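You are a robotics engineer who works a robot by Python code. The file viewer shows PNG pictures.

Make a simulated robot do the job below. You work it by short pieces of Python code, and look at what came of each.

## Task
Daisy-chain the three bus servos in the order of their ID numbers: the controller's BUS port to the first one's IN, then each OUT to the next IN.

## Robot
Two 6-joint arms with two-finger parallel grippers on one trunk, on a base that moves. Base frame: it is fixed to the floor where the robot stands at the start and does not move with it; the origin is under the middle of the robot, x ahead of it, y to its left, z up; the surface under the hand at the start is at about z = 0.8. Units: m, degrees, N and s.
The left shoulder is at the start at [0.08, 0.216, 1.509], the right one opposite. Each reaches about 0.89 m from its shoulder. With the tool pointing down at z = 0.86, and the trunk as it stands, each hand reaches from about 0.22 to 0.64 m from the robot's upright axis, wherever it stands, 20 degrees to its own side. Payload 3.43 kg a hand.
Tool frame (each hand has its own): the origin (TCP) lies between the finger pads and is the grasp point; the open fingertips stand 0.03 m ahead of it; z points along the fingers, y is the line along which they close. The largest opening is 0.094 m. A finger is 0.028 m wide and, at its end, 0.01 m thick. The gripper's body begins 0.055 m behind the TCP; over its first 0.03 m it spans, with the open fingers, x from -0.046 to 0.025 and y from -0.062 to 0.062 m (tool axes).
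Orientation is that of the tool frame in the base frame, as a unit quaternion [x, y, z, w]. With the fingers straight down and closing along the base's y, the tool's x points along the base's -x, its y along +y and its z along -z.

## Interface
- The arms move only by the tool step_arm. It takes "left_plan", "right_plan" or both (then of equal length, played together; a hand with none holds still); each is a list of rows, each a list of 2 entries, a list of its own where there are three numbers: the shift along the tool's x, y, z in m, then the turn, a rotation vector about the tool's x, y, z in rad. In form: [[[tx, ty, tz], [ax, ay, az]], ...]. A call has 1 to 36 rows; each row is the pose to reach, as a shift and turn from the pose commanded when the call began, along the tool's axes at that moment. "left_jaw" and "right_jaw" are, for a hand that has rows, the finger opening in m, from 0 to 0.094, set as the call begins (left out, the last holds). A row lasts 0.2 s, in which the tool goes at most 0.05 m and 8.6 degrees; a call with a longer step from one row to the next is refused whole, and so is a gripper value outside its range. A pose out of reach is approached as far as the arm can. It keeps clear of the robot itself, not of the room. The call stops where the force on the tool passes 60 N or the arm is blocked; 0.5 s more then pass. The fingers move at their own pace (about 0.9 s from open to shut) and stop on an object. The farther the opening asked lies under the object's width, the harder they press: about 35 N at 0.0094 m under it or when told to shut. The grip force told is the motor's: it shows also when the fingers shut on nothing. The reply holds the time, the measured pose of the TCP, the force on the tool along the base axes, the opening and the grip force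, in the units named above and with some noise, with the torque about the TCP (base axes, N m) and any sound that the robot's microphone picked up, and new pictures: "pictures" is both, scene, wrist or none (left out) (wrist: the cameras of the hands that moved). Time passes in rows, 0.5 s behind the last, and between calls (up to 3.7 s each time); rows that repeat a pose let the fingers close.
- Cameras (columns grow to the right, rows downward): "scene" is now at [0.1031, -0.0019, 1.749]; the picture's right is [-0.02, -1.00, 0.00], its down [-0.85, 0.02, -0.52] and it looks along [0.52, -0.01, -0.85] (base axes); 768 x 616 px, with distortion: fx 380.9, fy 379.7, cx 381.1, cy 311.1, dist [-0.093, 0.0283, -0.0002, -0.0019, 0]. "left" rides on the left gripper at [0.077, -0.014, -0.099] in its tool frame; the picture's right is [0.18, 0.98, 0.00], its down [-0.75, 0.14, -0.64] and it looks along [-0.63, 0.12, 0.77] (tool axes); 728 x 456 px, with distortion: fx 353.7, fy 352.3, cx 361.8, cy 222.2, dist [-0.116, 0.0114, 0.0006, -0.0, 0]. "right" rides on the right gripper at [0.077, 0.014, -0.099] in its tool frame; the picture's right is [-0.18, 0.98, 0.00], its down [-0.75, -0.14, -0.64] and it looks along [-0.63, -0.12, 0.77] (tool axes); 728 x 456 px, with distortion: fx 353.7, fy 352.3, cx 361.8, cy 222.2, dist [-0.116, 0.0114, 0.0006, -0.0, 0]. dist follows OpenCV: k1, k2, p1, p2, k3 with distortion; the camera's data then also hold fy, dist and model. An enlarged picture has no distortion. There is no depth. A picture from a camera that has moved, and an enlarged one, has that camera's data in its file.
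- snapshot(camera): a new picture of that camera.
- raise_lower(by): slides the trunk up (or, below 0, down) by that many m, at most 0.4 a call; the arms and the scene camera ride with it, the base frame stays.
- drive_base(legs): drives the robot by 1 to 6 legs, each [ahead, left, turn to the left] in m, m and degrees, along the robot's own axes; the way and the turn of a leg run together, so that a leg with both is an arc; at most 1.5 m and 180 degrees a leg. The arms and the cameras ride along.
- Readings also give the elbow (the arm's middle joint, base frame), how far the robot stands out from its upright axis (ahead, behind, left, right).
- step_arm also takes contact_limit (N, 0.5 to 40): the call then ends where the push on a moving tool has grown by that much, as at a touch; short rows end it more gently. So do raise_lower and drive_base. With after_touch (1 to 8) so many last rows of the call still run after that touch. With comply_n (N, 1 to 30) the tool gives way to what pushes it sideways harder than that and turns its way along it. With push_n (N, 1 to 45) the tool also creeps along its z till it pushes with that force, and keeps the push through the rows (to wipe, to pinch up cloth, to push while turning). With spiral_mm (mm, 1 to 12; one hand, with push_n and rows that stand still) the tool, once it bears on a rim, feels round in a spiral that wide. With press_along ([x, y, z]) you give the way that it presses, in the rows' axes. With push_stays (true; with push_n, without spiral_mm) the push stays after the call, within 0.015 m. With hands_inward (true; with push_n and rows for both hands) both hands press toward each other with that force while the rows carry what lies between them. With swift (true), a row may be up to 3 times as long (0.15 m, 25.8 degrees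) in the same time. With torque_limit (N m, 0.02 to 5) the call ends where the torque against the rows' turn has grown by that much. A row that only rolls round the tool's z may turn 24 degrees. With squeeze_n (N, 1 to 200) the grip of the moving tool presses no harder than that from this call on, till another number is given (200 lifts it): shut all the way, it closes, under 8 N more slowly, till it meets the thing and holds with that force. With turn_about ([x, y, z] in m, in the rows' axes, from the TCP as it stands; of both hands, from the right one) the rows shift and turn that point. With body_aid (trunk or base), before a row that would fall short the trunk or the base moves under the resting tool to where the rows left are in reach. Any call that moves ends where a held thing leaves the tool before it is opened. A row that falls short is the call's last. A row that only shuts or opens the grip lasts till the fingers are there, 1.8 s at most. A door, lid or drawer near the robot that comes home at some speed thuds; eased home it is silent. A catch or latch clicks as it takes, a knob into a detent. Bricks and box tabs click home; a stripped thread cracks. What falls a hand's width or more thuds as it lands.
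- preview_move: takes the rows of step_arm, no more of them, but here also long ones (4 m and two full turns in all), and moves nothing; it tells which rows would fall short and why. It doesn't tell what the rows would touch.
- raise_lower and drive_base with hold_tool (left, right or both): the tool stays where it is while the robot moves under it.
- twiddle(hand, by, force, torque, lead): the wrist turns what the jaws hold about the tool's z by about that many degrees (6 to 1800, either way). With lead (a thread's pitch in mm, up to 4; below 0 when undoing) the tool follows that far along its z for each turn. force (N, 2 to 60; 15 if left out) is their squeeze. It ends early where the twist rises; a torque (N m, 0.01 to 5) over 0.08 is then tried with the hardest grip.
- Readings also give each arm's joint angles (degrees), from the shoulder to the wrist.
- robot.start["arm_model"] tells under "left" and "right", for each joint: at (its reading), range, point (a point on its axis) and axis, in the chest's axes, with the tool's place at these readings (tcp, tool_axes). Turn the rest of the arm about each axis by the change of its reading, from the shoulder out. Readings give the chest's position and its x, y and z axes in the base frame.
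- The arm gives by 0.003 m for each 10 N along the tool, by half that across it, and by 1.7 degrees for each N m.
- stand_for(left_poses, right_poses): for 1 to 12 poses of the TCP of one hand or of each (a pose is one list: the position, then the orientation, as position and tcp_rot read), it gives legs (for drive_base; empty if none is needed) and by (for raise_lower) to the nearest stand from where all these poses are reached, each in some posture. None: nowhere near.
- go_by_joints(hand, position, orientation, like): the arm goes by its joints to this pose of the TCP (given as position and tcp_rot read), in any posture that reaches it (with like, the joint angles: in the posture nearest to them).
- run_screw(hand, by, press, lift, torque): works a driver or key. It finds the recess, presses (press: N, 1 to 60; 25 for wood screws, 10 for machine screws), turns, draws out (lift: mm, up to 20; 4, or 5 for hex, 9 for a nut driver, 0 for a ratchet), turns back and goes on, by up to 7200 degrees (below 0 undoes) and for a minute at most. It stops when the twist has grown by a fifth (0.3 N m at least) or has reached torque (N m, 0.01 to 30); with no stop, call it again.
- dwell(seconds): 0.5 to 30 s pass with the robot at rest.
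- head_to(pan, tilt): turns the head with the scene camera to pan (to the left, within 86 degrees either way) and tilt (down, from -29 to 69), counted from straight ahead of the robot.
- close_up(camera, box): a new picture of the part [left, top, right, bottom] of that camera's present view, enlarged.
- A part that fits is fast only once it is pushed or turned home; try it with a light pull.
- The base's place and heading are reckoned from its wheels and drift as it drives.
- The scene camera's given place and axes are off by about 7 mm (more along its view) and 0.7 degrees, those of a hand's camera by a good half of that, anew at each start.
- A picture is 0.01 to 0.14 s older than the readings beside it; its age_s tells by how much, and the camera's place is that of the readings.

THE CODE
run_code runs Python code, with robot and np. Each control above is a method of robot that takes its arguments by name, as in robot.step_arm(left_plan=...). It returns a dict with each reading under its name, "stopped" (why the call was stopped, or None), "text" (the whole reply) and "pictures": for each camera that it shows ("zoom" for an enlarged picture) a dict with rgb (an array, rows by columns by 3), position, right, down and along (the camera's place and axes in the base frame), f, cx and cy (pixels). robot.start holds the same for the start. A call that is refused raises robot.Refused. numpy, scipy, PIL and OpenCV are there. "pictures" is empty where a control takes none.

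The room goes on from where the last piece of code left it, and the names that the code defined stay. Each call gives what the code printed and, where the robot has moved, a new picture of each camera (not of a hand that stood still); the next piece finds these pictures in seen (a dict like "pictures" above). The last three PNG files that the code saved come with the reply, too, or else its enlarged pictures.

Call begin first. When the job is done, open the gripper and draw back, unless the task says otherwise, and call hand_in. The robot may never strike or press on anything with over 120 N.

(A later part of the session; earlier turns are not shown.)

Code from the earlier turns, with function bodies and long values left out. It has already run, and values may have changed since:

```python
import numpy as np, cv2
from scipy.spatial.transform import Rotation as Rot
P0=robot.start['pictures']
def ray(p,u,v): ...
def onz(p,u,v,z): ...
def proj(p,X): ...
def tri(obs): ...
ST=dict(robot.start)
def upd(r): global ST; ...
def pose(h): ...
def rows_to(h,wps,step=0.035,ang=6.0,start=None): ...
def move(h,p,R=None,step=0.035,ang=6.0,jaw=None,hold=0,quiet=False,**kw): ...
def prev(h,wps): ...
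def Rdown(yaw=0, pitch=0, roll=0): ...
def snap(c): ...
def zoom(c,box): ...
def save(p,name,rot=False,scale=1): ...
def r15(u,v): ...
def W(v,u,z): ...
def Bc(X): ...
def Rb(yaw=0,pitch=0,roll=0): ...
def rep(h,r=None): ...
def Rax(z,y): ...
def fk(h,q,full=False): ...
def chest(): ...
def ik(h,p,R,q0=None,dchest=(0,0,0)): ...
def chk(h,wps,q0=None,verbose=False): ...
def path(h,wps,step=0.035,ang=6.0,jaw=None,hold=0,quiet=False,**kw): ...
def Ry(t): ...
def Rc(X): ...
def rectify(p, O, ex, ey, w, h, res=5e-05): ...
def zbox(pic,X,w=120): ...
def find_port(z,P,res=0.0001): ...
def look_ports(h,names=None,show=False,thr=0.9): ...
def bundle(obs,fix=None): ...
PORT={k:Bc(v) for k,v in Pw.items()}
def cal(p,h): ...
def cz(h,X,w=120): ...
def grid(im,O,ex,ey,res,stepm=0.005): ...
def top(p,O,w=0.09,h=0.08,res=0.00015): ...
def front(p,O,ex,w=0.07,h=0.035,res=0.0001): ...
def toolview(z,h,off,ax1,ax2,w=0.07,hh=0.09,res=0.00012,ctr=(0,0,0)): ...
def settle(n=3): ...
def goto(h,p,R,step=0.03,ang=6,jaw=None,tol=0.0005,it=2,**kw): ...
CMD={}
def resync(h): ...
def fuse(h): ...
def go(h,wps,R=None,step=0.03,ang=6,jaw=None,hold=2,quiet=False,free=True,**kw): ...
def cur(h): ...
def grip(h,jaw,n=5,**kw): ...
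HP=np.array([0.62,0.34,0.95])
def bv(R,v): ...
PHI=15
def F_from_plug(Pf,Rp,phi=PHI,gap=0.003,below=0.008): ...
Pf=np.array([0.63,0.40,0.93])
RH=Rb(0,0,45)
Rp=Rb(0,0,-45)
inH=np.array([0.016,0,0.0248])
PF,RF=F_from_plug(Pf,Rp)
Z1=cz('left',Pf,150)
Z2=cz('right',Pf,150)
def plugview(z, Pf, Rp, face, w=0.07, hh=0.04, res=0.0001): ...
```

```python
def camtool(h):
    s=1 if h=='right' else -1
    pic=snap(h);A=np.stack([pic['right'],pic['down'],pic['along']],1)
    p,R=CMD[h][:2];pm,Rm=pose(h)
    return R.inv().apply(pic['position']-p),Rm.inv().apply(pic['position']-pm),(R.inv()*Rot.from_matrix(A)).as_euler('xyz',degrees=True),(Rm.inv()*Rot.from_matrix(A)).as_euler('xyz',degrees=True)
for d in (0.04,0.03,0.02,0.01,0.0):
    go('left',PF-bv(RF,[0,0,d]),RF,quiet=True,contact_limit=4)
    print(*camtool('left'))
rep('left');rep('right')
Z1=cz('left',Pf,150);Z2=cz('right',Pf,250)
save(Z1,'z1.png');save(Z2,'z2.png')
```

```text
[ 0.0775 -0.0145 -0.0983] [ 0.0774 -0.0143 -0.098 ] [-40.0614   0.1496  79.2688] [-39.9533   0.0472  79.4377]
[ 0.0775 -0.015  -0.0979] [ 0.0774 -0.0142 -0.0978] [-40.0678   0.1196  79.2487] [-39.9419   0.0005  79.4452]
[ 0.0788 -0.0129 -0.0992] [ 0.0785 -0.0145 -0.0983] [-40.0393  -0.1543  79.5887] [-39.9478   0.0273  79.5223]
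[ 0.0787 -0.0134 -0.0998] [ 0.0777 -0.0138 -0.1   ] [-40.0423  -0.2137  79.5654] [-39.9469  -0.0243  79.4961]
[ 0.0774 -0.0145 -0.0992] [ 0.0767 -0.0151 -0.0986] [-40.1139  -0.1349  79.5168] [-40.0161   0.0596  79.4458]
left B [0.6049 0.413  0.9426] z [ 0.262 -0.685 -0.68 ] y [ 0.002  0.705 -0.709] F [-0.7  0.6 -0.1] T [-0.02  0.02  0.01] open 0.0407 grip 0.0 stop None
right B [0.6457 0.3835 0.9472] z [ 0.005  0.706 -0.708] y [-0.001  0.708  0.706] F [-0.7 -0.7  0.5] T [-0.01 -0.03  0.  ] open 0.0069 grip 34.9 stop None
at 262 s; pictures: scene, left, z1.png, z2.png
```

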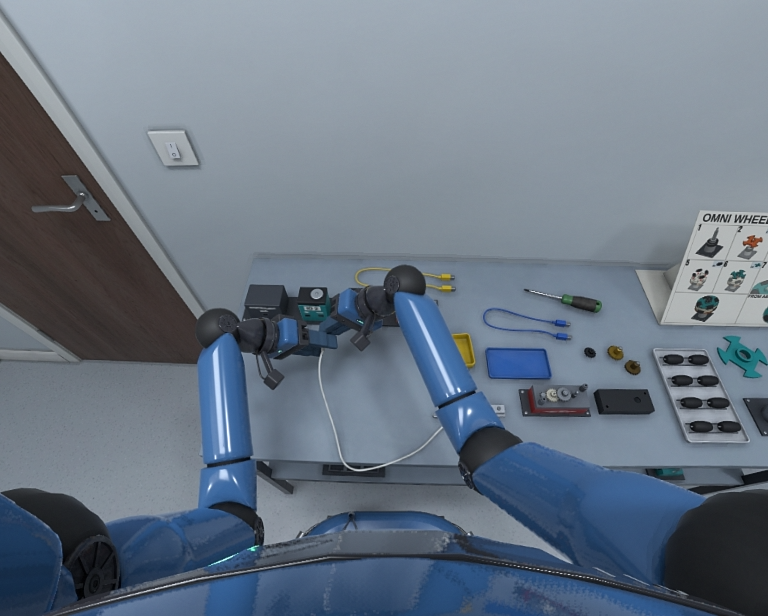

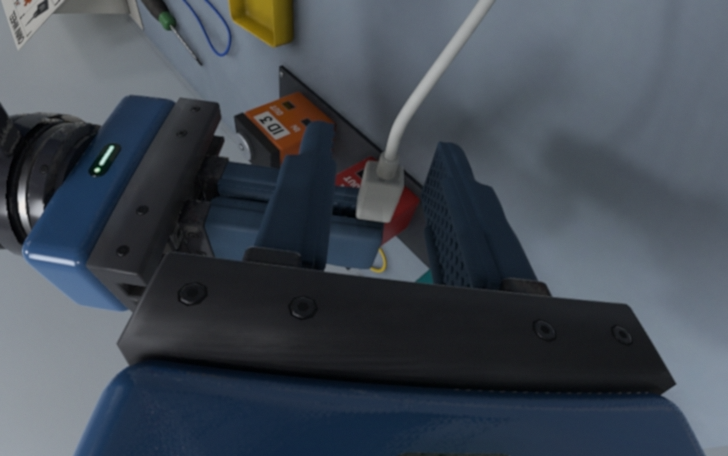

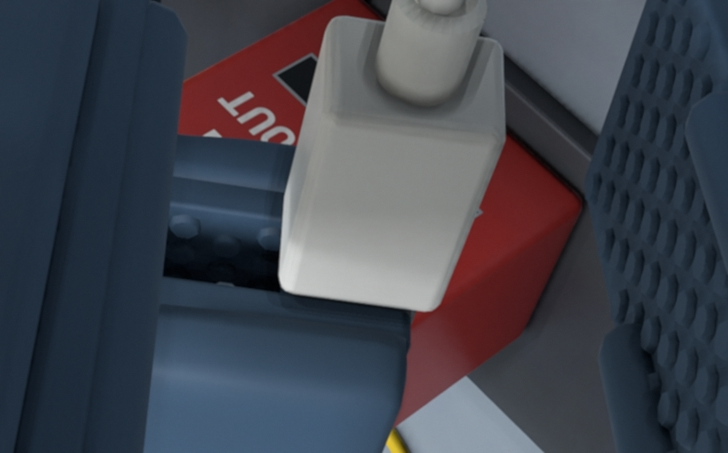

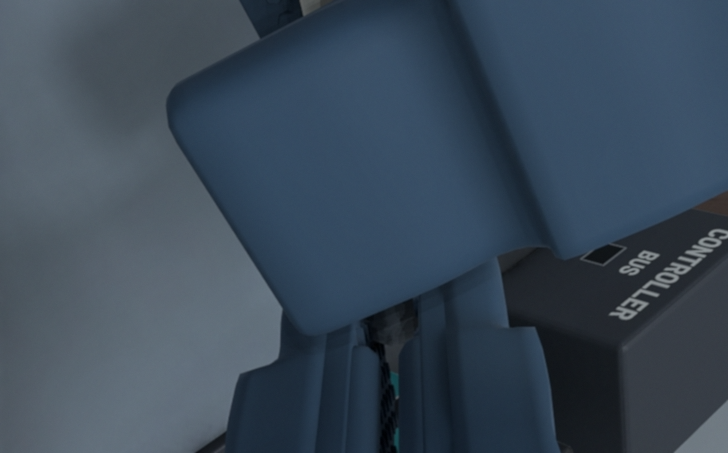

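```python
grip('left',0.019,3);grip('left',0.0,5);rep('right')
grip('right',0.03,4)
pH,_=cur('right')
go('right',pH-bv(RH,[0,0,0.05])+[0.005,0,0],RH)
r=go('left',[(np.array([0.62,0.43,0.93]),Rb(0,PHI,0))],pictures='both')
CT={}
for h,s in(('left',-1),('right',1)):
    pic=P0[h];A=np.stack([pic['right'],pic['down'],pic['along']],1)
    A0=Rot.from_euler('xyz',[-40.0,0,79.42],degrees=True).as_matrix()
    if h=='right': A0=np.array([[-1,0,0],[0,1,0],[0,0,1]])@np.diag([1,1,1])@A0; A0=np.stack([A0[:,0]*[1,1,1],A0[:,1]*[-1,-1,1],A0[:,2]*[-1,-1,1]],1)
    CT[h]=(np.array([0.0773,s*0.0143,-0.0989]),A0);print(A0.T.round(3))
print(camtool('right'))
```

```text
left B [0.6053 0.4131 0.9423] z [ 0.255 -0.685 -0.682] y [-0.003  0.705 -0.709] F [1.  0.7 0.5] T [0. 0. 0.] open 0.0195 grip 0.0 stop None
left B [0.6051 0.4136 0.943 ] z [ 0.255 -0.683 -0.684] y [-0.004  0.707 -0.707] F [ 0.8  1.8 -0.9] T [0.04 0.04 0.02] open 0.0136 grip 35.1 stop None
right B [0.6459 0.3841 0.9483] z [ 0.002  0.707 -0.707] y [-0.002  0.707  0.707] F [-2.5 -1.4  1. ] T [-0.01 -0.03  0.07] open 0.0069 grip 35.2 stop None
right B [0.6468 0.3833 0.9465] z [ 0.002  0.707 -0.707] y [-0.002  0.707  0.707] F [-0.7  0.1 -0.6] T [-0.    0.01 -0.02] open 0.0299 grip 0.1 stop None
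right B [0.6512 0.3466 0.9813] z [ 0.002  0.707 -0.707] y [-0.002  0.707  0.707] F [-0.6  1.5  0.3] T [ 0.04 -0.02 -0.03] open 0.0299 grip 0.0 stop None
left B [0.6193 0.4297 0.9307] z [ 0.258 -0.    -0.966] y [0.002 1.    0.   ] F [ 0.4 -0.7 -0.3] T [-0.04 -0.    0.  ] open 0.0136 grip 35.3 stop None
[[ 0.184  0.983  0.   ]
 [-0.753  0.141 -0.643]
 [-0.632  0.118  0.766]]
[[-0.184  0.983  0.   ]
 [-0.753 -0.141 -0.643]
 [-0.632 -0.118  0.766]]
(array([ 0.0771,  0.0127, -0.0992]), array([ 0.0771,  0.0141, -0.0992]), array([-40.0388,   0.0827, 100.4422]), array([-39.9679,   0.077 , 100.5059]))
at 270 s; pictures: scene, right, left
```

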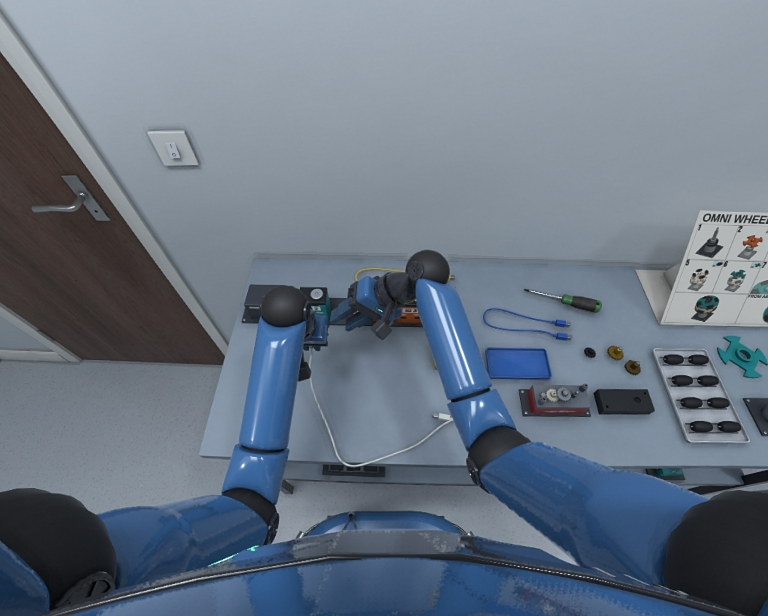

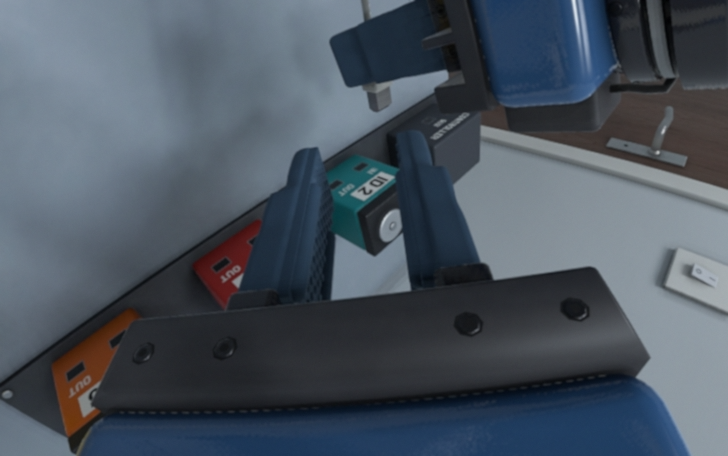

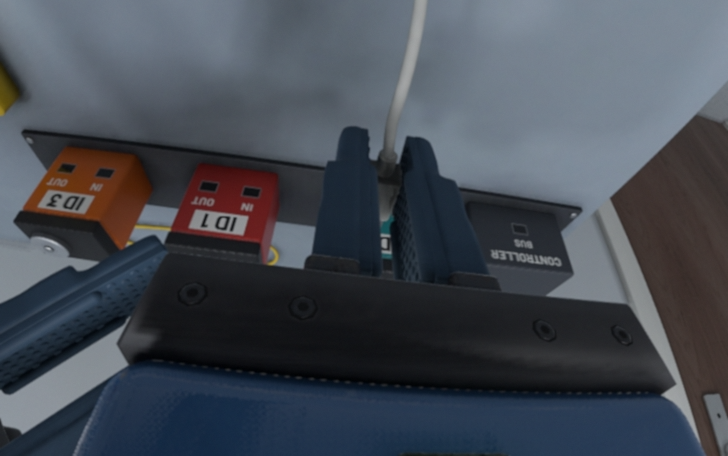

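```python
def calc(p,h):
    # camera pose from the filtered commanded pose, plus mount calibration
    q=dict(p);P_,R_=CMD[h][:2]
    q['position']=P_+R_.apply(CT[h][0]);A=R_.as_matrix()@CT[h][1]
    q['right'],q['down'],q['along']=A.T
    return cal(q,h)
def cz(h,X,w=120):
    pic=calc(P0[h],h);bx=zbox(pic,W(*X),w);return calc(zoom(h,bx),h)
def plug_of(h,phi=PHI,gap=0.003,below=0.008):
    P_,RF=cur(h);Rp=RF*Rot.from_euler('y',phi,degrees=True)
    return P_+bv(RF,[-0.014,0,0.03])-bv(Rp,[gap,0,below]),Rp
def sideview(z,Pf,Rp,side='R',d=0.006,w=0.06,hh=0.04,res=0.0001):
    f=bv(Rp,[-1,0,0]);up=bv(Rp,[0,0,-1]);lf=bv(Rp,[0,1,0]);n=-lf if side=='R' else lf
    im=rectify(z,Pf+n*d,f,up,w,hh,res);im=grid(im,[0,0,0],[1,0,0],[0,1,0],res)
    ny,nx=im.shape[:2];P=lambda a,b:(int(round(a/res+(nx-1)/2)),int(round(-b/res+(ny-1)/2)))
    cv2.rectangle(im,P(0,0.004),P(0.0125,-0.004),(0,255,0),1)
    return im
Pf,Rp=plug_of('left');print(Pf)
Rv=Rb(85,50);Pv=Pf+np.array([-0.015,-0.085,0.045])
print(ik('right',W(*Pv),Rv))
go('right',[(np.array([0.64,0.28,0.98]),Rb(40,30,20)),(Pv,Rv)],jaw=0.094)
Z2=cz('right',Pf,120)
save(sideview(Z2,Pf,Rp),'a.png',scale=1.5)
```

```text
[0.644  0.4299 0.913 ]
(array([-18.,  13.,   0.,  93.,  45., -82., -62.]), 0.0)
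right B [0.6301 0.3451 0.9584] z [ 0.062  0.765 -0.641] y [-0.997  0.083  0.003] F [ 0.5 -0.7  0.3] T [ 0.01  0.03 -0.03] open 0.0937 grip 0.1 stop None
at 274 s; pictures: scene, right, a.png
```

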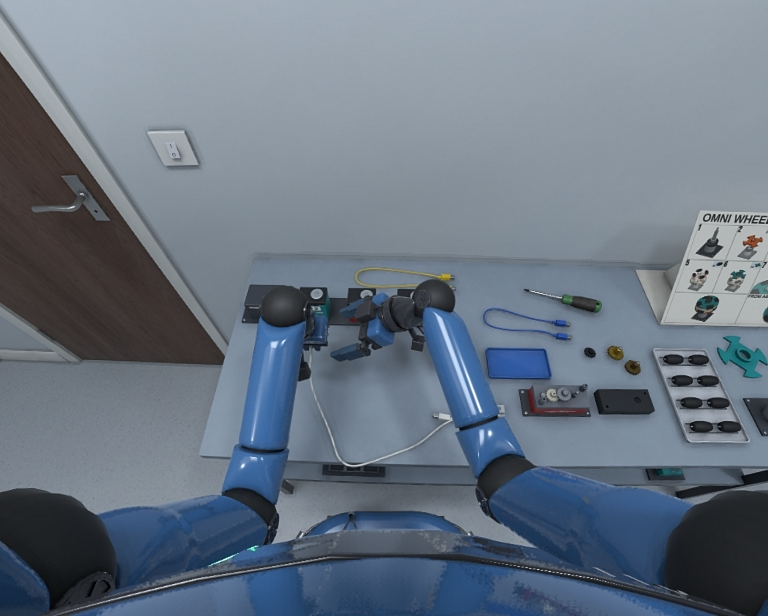

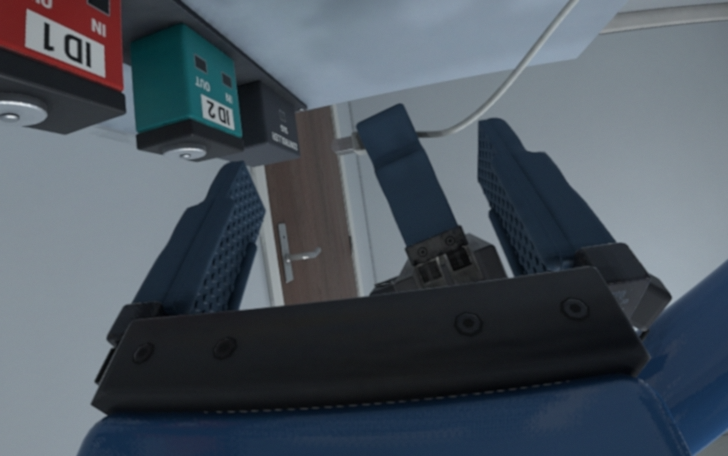

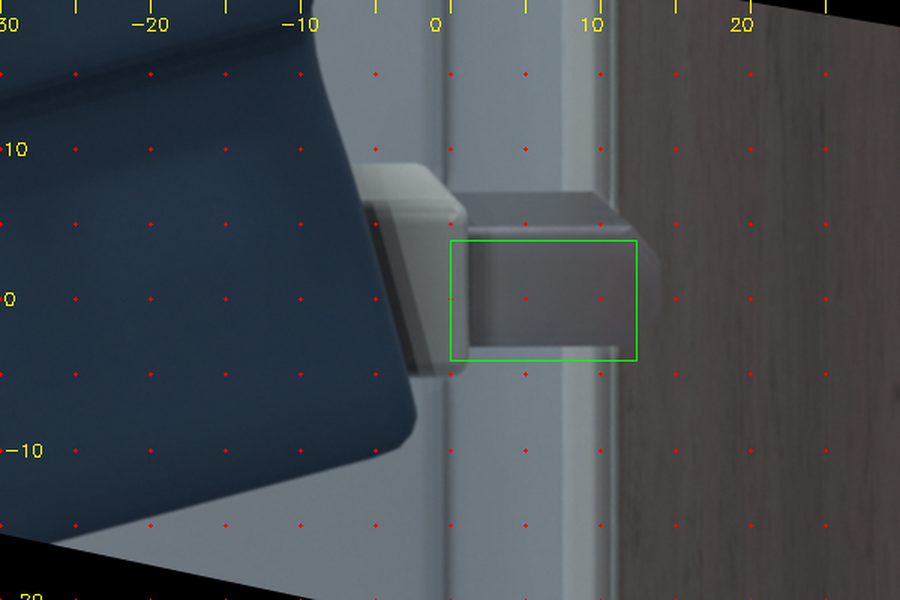

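```python
OFF={'gap':0.004,'below':0.0088}
def hand_for(port,dist,dy=0,dz=0,phi=PHI):
    return F_from_plug(PORT[port]+np.array([-dist,dy,dz]),Rb(0,0,0),phi,**OFF)
P_,R_=hand_for('BUS',0.013+0.008);print(P_,ik('left',W(*P_),R_))
go('left',[(P_+[-0.03,0,0.04],R_),(P_+[-0.01,0,0],R_),(P_,R_)],step=0.02)
Rv=Rb(55,35);Pv=np.array([0.66,0.44,0.895]);print(ik('right',W(*Pv),Rv))
go('right',Pv,Rv)
Z2=cz('right',PORT['BUS']+[-0.008,0,0],100);save(Z2,'z2.png',rot=True,scale=1.3)
Z1=cz('left',PORT['BUS']+[-0.008,0,0],120);save(Z1,'z1.png',rot=True,scale=1.3)
print(find_port(Z2,PORT['BUS'])[:3])
```

```text
[0.7019 0.5785 0.8484] (array([ 11.,  17.,   0.,  79.,   3., -81., -13.]), 0.0)
left B [0.7017 0.5776 0.85  ] z [ 0.258 -0.002 -0.966] y [ 0.003  1.    -0.002] F [0.3 0.3 0.8] T [ 0.03 -0.03  0.  ] open 0.0136 grip 35.1 stop None
(array([-37.,  22.,   0.,  76.,  11., -64., -19.]), 0.0)
right B [0.6597 0.4402 0.8956] z [ 0.331  0.469 -0.819] y [-0.821  0.571 -0.005] F [-0.5  0.1 -0.3] T [ 0.03 -0.01  0.03] open 0.0937 grip 0.1 stop None
(array([0.7482, 0.5797, 0.8318]), 0.885349690914154, 0.96)
at 279 s; pictures: scene, right, left, z2.png, z1.png
```

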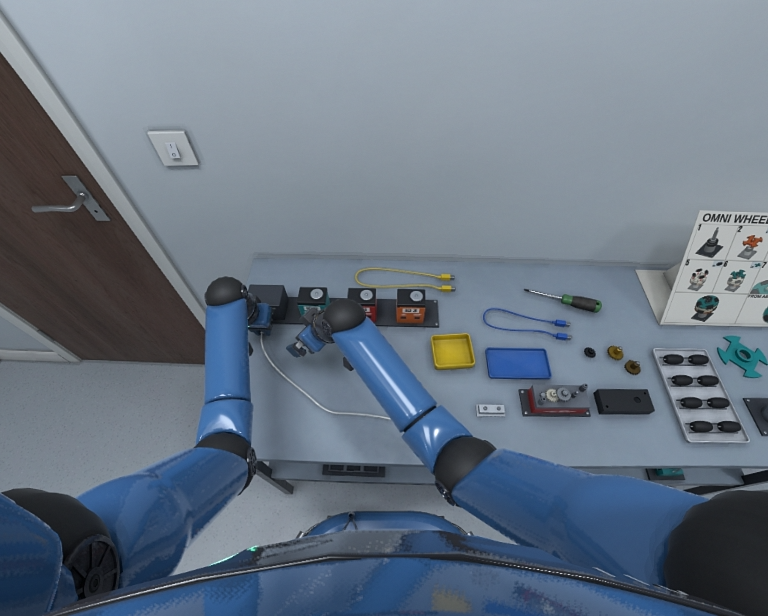

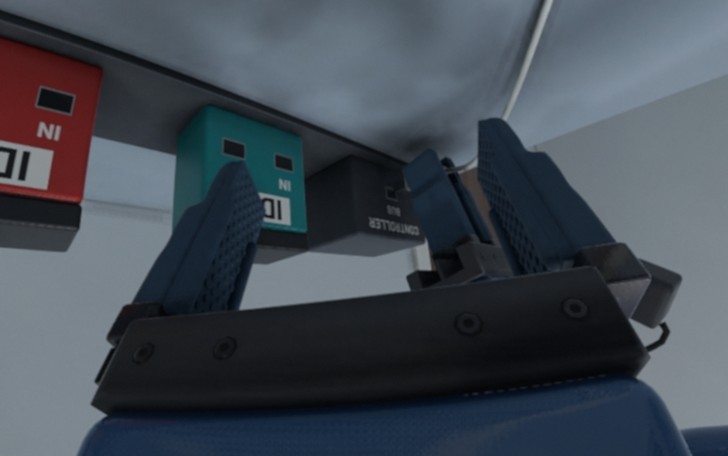

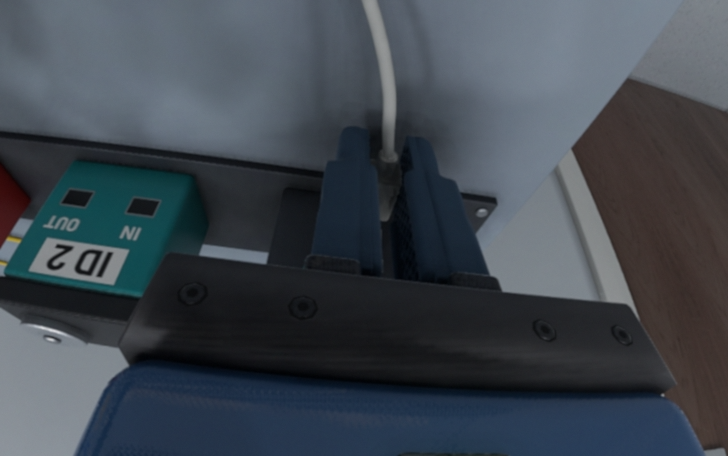

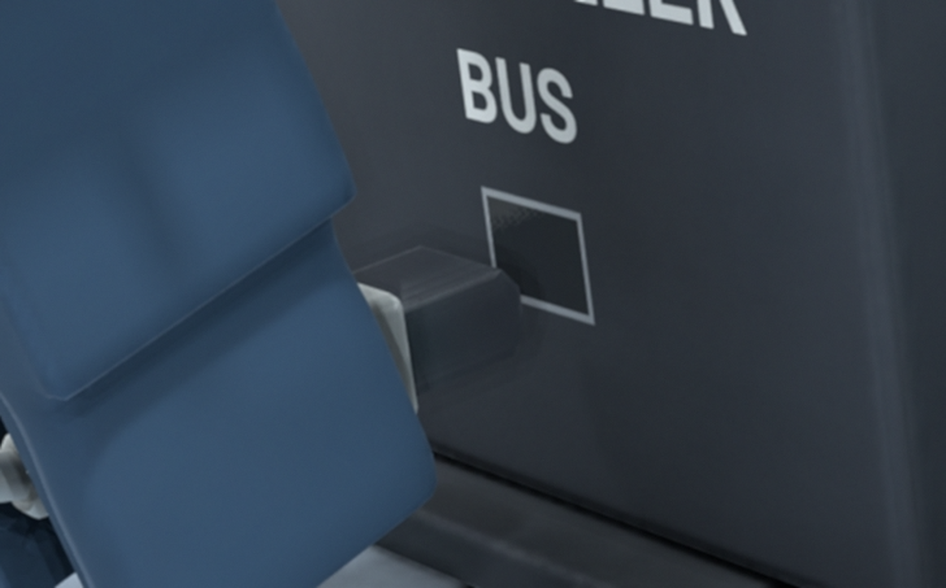

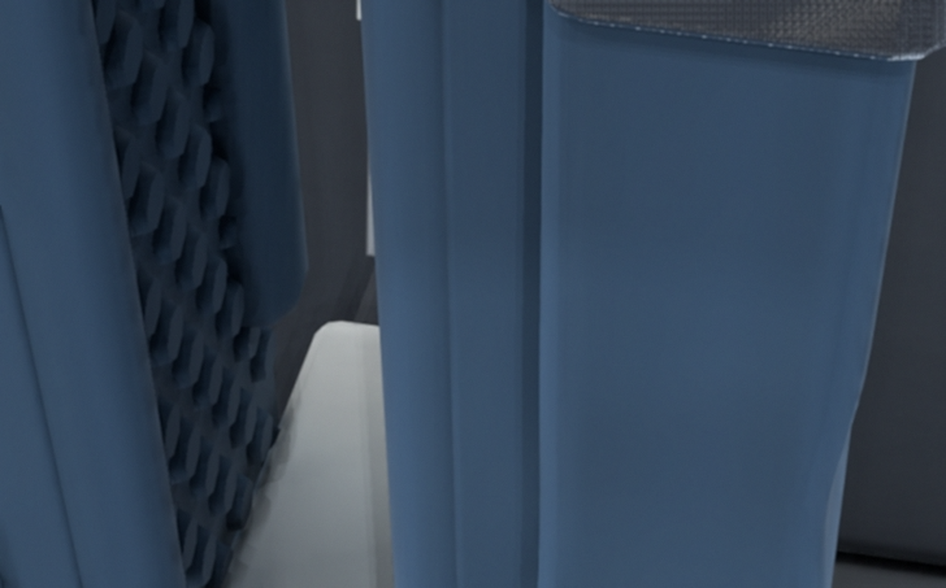

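```python
def unrot(z,u,v,s=1.3):
    H_,W_=z['rgb'].shape[:2];return W_-1-((u+0.5)/s-0.5),H_-1-((v+0.5)/s-0.5)
def onplane(p,u,v,ax,val):
    o,d=ray(p,u,v);o=Bc(o);d=Bc(d);return o+d*(val-o[ax])/d[ax]
print([onplane(Z2,*unrot(Z2,*q),0,0.7482) for q in((483,188),(581,213),(594,324))])
print([onplane(Z2,*unrot(Z2,*q),0,0.7482-0.010) for q in((421,247),(497,268),(517,352))])
P_,R_=hand_for('BUS',0.013-0.006)
r=go('left',P_,R_,step=0.001,contact_limit=4,free=False)
print(plug_of('left')[0]-PORT['BUS'])
Z2=cz('right',PORT['BUS']+[-0.008,0,0],100);save(Z2,'z2.png',rot=True,scale=1.3)
```

```text
[array([0.7482, 0.5866, 0.837 ]), array([0.7482, 0.5725, 0.8372]), array([0.7482, 0.5727, 0.8267])]
[array([0.7382, 0.5831, 0.8353]), array([0.7382, 0.5721, 0.8354]), array([0.7382, 0.5709, 0.8279])]
left B [0.7106 0.5798 0.848 ] z [ 0.256 -0.003 -0.967] y [ 0.003  1.    -0.002] F [0.8 0.3 1.1] T [-0.01 -0.03  0.01] open 0.0136 grip 34.5 stop stopped in row 12 (left hand): the force on the tool changed by as much as was asked; the commanded pose now lies on the row's line, as far along as the tool got
[-0.0134  0.0012 -0.0012]
at 282 s; pictures: scene, left, z2.png
```

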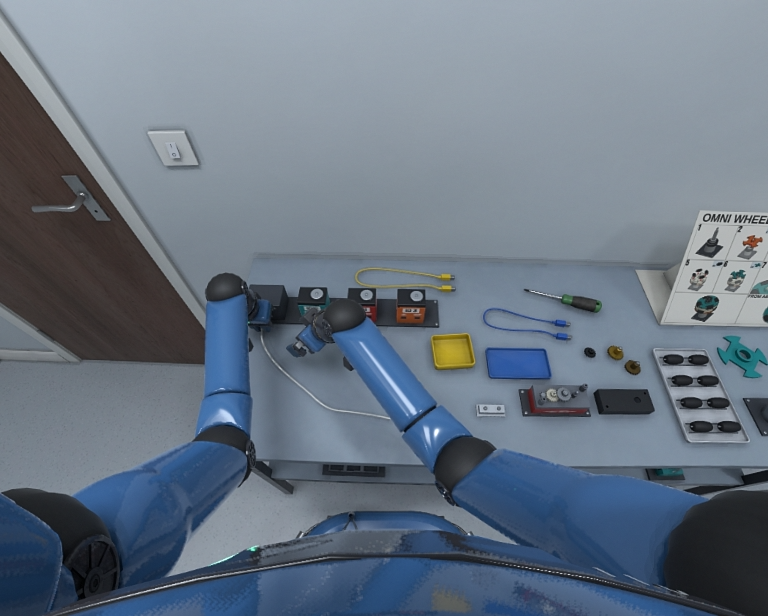

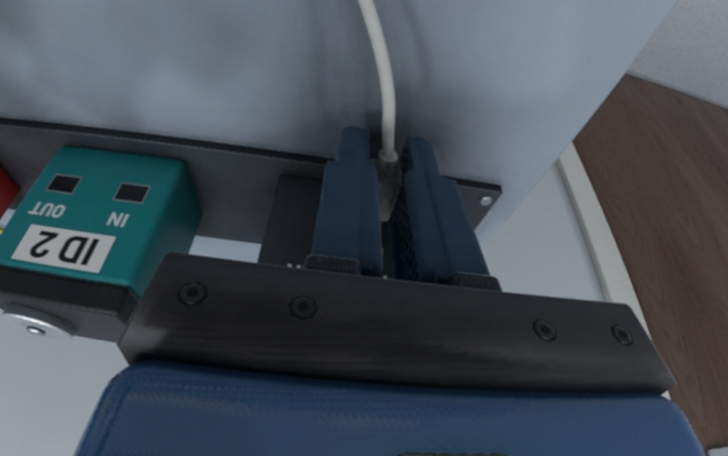

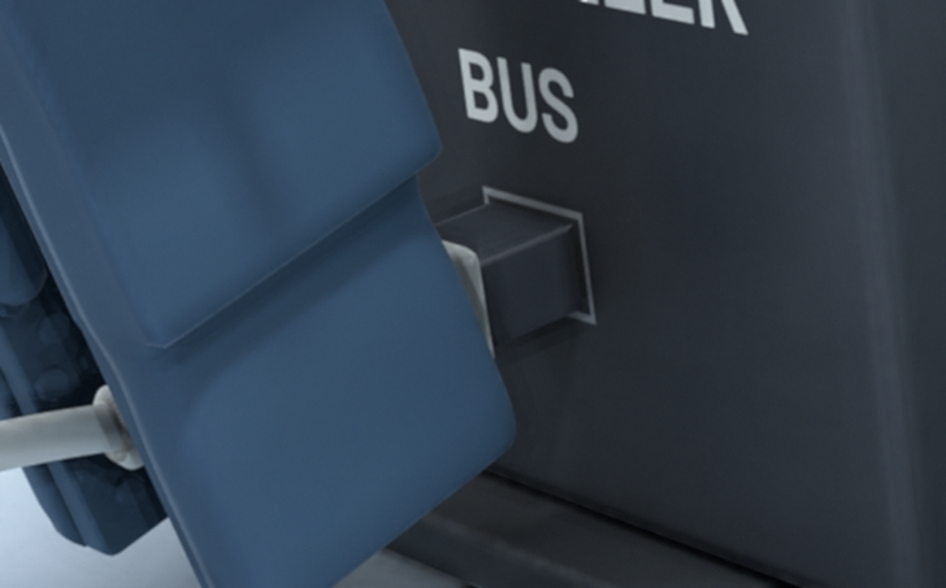

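```python
def nudge(h,d,n=3,**kw):
    P_,R_=cur(h)
    r=go(h,P_+np.array(d),R_,step=0.002,hold=n,quiet=True,free=False,**kw)
    return r
def status(h,port):
    pm,Rm=pose(h);Rp=Rm*Rot.from_euler('y',PHI,degrees=True)
    m=Bc(pm)+bv(Rm,[-0.014,0,0.03])-bv(Rp,[OFF['gap'],0,OFF['below']])
    t=ST['text'];snd=[l for l in t.split('\n') if 'sound' in l or 'click' in l or 'hear' in l]
    print('cmd',((plug_of(h,**OFF)[0]-PORT[port])*1000).round(1),'meas',((m-PORT[port])*1000).round(1),'F',Bc(ST[h+'_ft_force']).round(1),'T',Bc(ST[h+'_ft_torque']).round(2),snd)
for i in range(8):
    nudge('left',[0.001,0,0]);status('left','BUS')
    if Bc(ST['left_ft_force'])[0]<-14:break
Z2=cz('right',PORT['BUS']+[-0.008,0,0],100);save(Z2,'z2.png',rot=True,scale=1.3)
```

```text
cmd [-11.4   1.2  -0.5] meas [-11.9   1.2  -0.6] F [-1.7 -1.   2.9] T [ 0.03 -0.08  0.02] []
cmd [-10.4   1.2  -0.5] meas [-11.9   0.3  -1.2] F [-2.4 -0.5  2.8] T [-0.01 -0.09  0.02] []
cmd [-9.4  1.2 -0.5] meas [-10.4  -0.3   0.2] F [-3.1  1.   2.5] T [ 0.01 -0.08 -0.04] []
cmd [-8.4  1.2 -0.5] meas [-7.6  0.8  0.8] F [-2.1 -0.   2.4] T [-0.04 -0.07  0.  ] []
cmd [-7.4  1.2 -0.5] meas [-7.2  0.9  0.8] F [-3.4 -0.3  2. ] T [ 0.01 -0.07  0.03] []
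cmd [-6.4  1.2 -0.5] meas [-6.9 -0.1  0.2] F [-4.  -1.1  3.6] T [ 0.03 -0.01 -0.01] []
cmd [-5.4  1.2 -0.5] meas [-6.6 -0.1  0.3] F [-4.2 -1.   1.4] T [ 0.01  0.03 -0.03] []
cmd [-4.4  1.2 -0.5] meas [-6.2  0.7  0.6] F [-6.8 -0.1  1.7] T [-0.02  0.05  0.04] []
at 289 s; pictures: scene, left, z2.png
```

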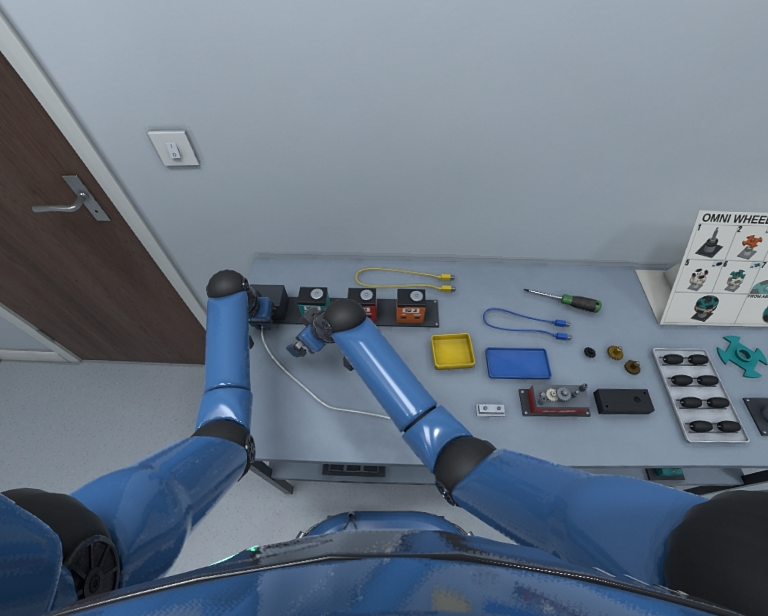

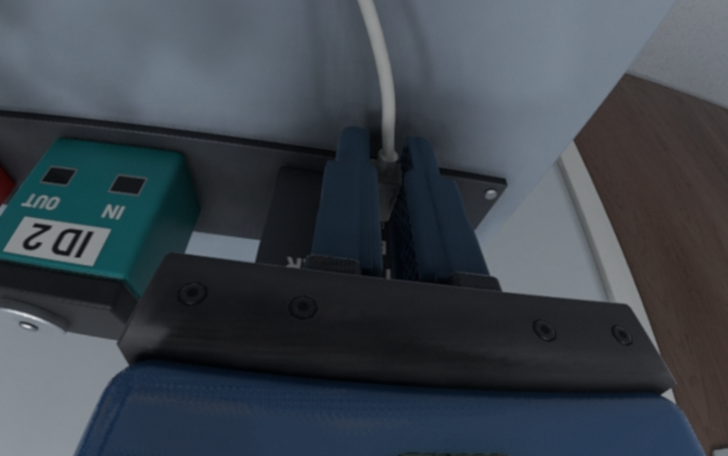

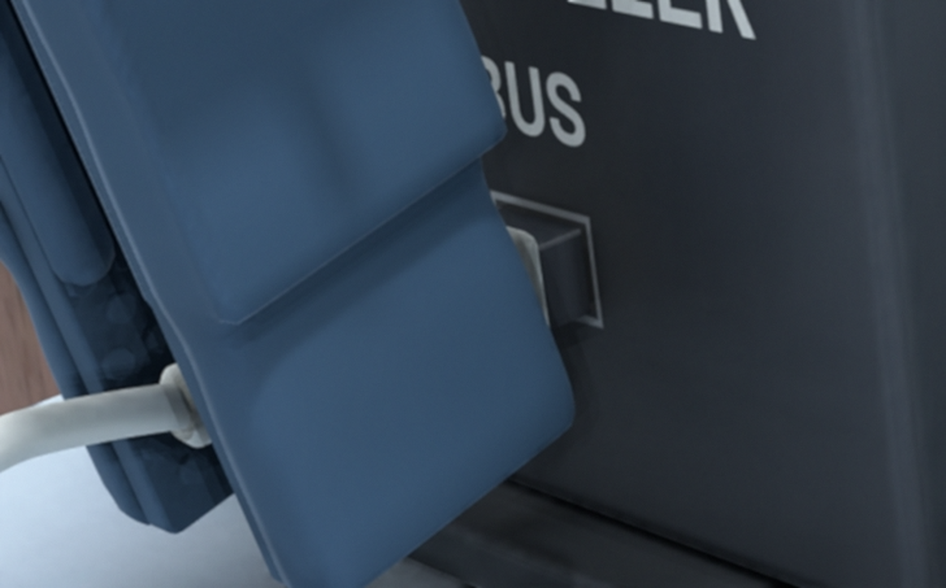

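```python
nudge('left',[0,-0.0003,0.0005]);status('left','BUS')
for i in range(12):
    nudge('left',[0.001,0,0]);status('left','BUS')
    if Bc(ST['left_ft_force'])[0]<-19:break
Z2=cz('right',PORT['BUS']+[-0.008,0,0],100);save(Z2,'z2.png',rot=True,scale=1.3)
```

```text
cmd [-4.4  0.9  0. ] meas [-6.   0.5  0.5] F [-6.8  2.6  1.9] T [0.01 0.07 0.03] []
cmd [-3.4  0.9  0. ] meas [-5.2 -0.6  0.8] F [-8.5  0.5  3.8] T [-0.02 -0.01  0.05] []
cmd [-2.4  0.9  0. ] meas [-4.9 -0.7  0.8] F [-9.1 -1.5  4.9] T [-0.02 -0.03  0.02] []
cmd [-1.4  0.9  0. ] meas [-5.3 -1.   0.7] F [-9.5 -0.6  4.8] T [-0.01  0.01 -0.01] []
cmd [-0.4  0.9  0. ] meas [-5.2 -1.1  0.7] F [-9.9  0.7  3. ] T [0.03 0.07 0.01] []
cmd [0.6 0.9 0. ] meas [-2.8 -0.1  0.3] F [-6.8 -0.8  2.8] T [-0.    0.06  0.  ] ['heard: snap']
cmd [1.6 0.9 0. ] meas [-0.6  1.   0.4] F [-8.2  1.4  2.4] T [0.04 0.08 0.02] []
cmd [2.6 0.9 0. ] meas [-0.6  1.1  0.3] F [-11.5   0.7   3.9] T [0.02 0.07 0.04] []
cmd [3.6 0.9 0. ] meas [-0.6  1.1  0.4] F [-13.6   0.6   3.1] T [-0.02  0.17  0.02] []
cmd [4.6 0.9 0. ] meas [-0.5  1.1  0.4] F [-15.2  -0.1   2.8] T [0.01 0.17 0.01] []
cmd [5.6 0.9 0. ] meas [-0.5  1.   0.5] F [-16.7  -0.4   3.2] T [0.03 0.22 0.  ] []
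cmd [6.6 0.9 0. ] meas [-0.5  1.   0.5] F [-17.7  -0.3   3.4] T [-0.03  0.21  0.04] []
cmd [7.6 0.9 0. ] meas [-0.5  1.   0.4] F [-19.3   2.    5.3] T [0.02 0.2  0.05] []
at 301 s; pictures: scene, left, z2.png
```

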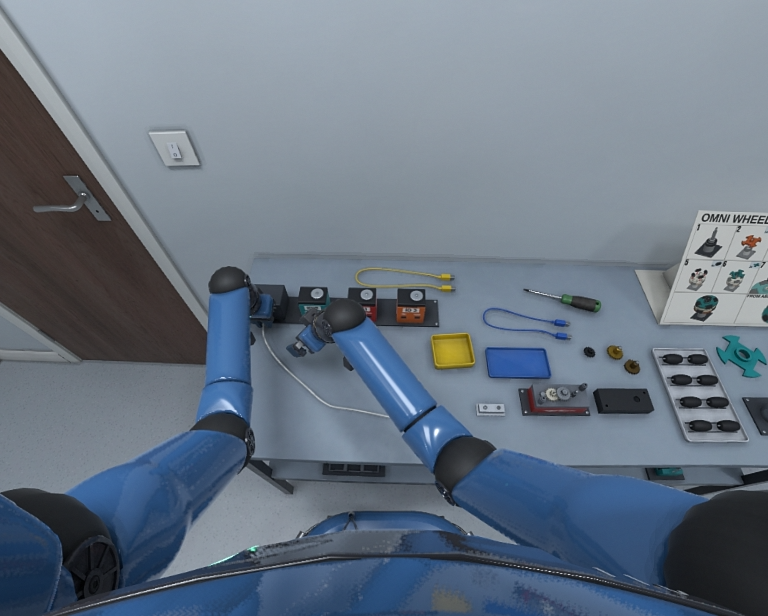

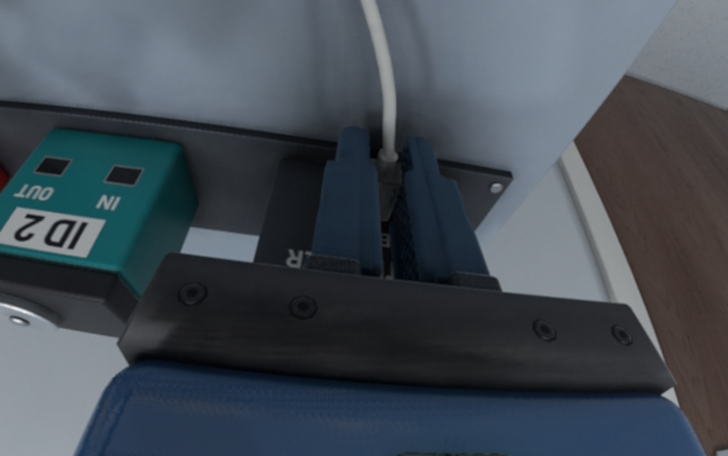

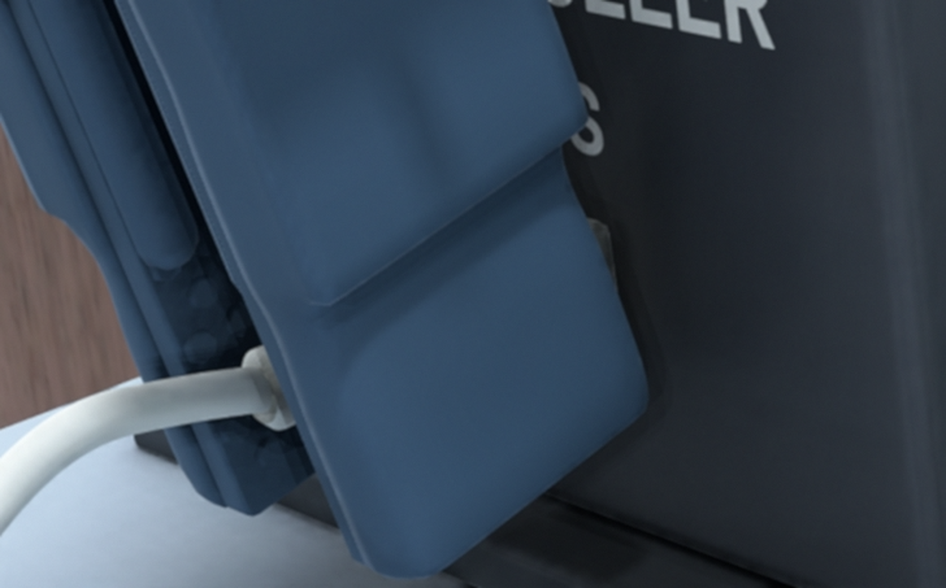

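```python
nudge('left',[-0.007,0,0.0003]);status('left','BUS')
nudge('left',[-0.0012,0,0]);status('left','BUS')
nudge('left',[-0.001,0,0]);status('left','BUS')
nudge('left',[0.003,0,0]);status('left','BUS')
grip('left',0.026,4)
P_,R_=cur('left')
go('left',[(P_+[-0.004,0,0.03],R_),(P_+[-0.03,0,0.09],R_)],step=0.015)
Z2=cz('right',PORT['BUS']+[-0.008,0,0],100);save(Z2,'z2.png',rot=True,scale=1.3)
go('right',np.array([0.58,0.10,0.98]),Rb(30,15))
```

```text
cmd [0.6 0.9 0.3] meas [-0.5  1.1  0.3] F [-6.8  1.4  2.6] T [0.06 0.1  0.11] []
cmd [-0.6  0.9  0.3] meas [-0.5  0.9  0.3] F [-4.2 -0.   1.5] T [-0.03  0.11  0.08] []
cmd [-1.6  0.9  0.3] meas [-0.5  1.   0.3] F [-2.1 -0.6  0.9] T [0.05 0.08 0.03] []
cmd [1.4 0.9 0.3] meas [-0.6  1.   0.4] F [-7.6 -0.2  1.9] T [-0.02  0.09  0.02] []
left B [0.7224 0.5798 0.8485] z [ 0.254 -0.005 -0.967] y [ 0.001  1.    -0.005] F [-0.7  0.6  0.6] T [-0.    0.01 -0.01] open 0.026 grip 0.2 stop None
left B [0.6938 0.5788 0.9373] z [ 0.262 -0.001 -0.965] y [ 0.001  1.    -0.001] F [ 0.4 -0.1  0. ] T [0.   0.   0.02] open 0.026 grip 0.1 stop None
right B [0.5795 0.1008 0.9815] z [ 0.226  0.131 -0.965] y [-0.502  0.865 -0.   ] F [ 0.2  0.2 -1.2] T [ 0.03 -0.01  0.  ] open 0.0937 grip 0.1 stop None
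at 313 s; pictures: scene, right, left, z2.png
```

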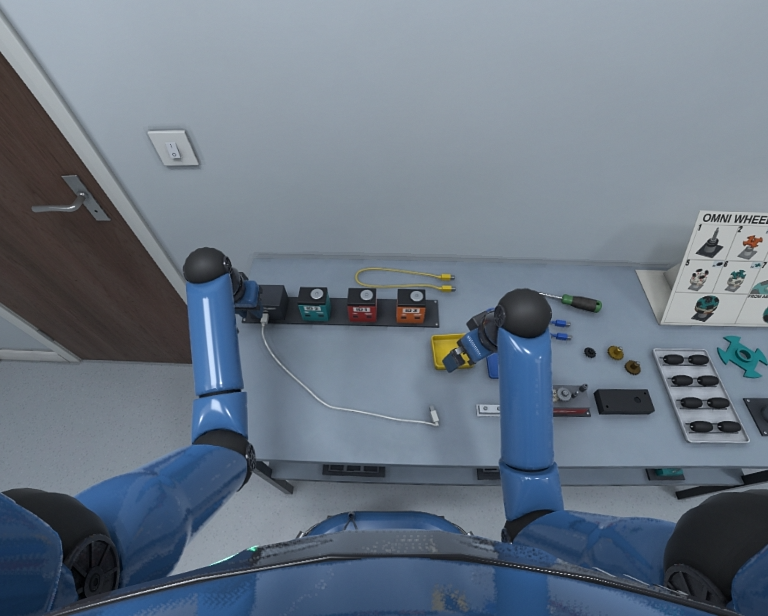

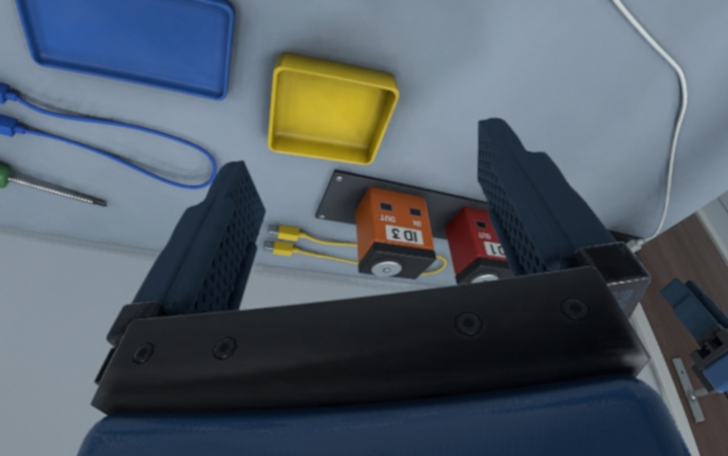

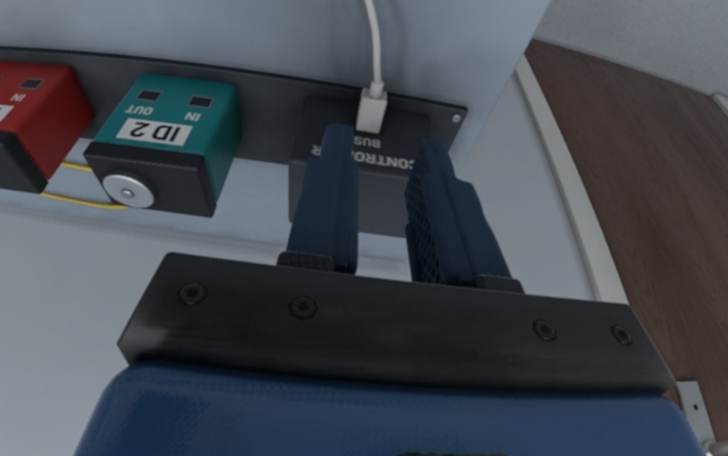

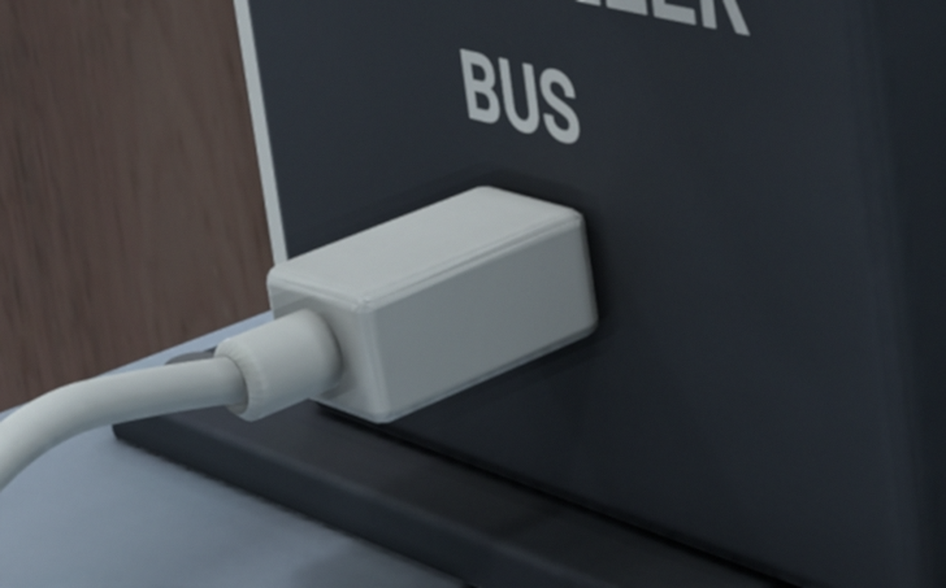

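```python
go('left',np.array([0.60,0.58,1.0]),Rb(0,15),quiet=True)
s=seen['scene'];Q=Bc(onz(s,433.5,414,0.81));print(Q)
go('right',Q+[0.035,0,0.08],Rb(10,0),jaw=0.06)
Za=cz('right',Q,200)
save(top(Za,[Q[0],Q[1],0.814],0.08,0.08,0.0001),'a.png')
```

```text
[0.5111 0.1516 0.81  ]
right B [0.5456 0.1519 0.8876] z [ 0.002 -0.008 -1.   ] y [-0.171  0.985 -0.008] F [-0.7 -0.4 -0.5] T [ 0.    0.02 -0.03] open 0.0597 grip 0.0 stop None
at 316 s; pictures: scene, right, left, a.png
```

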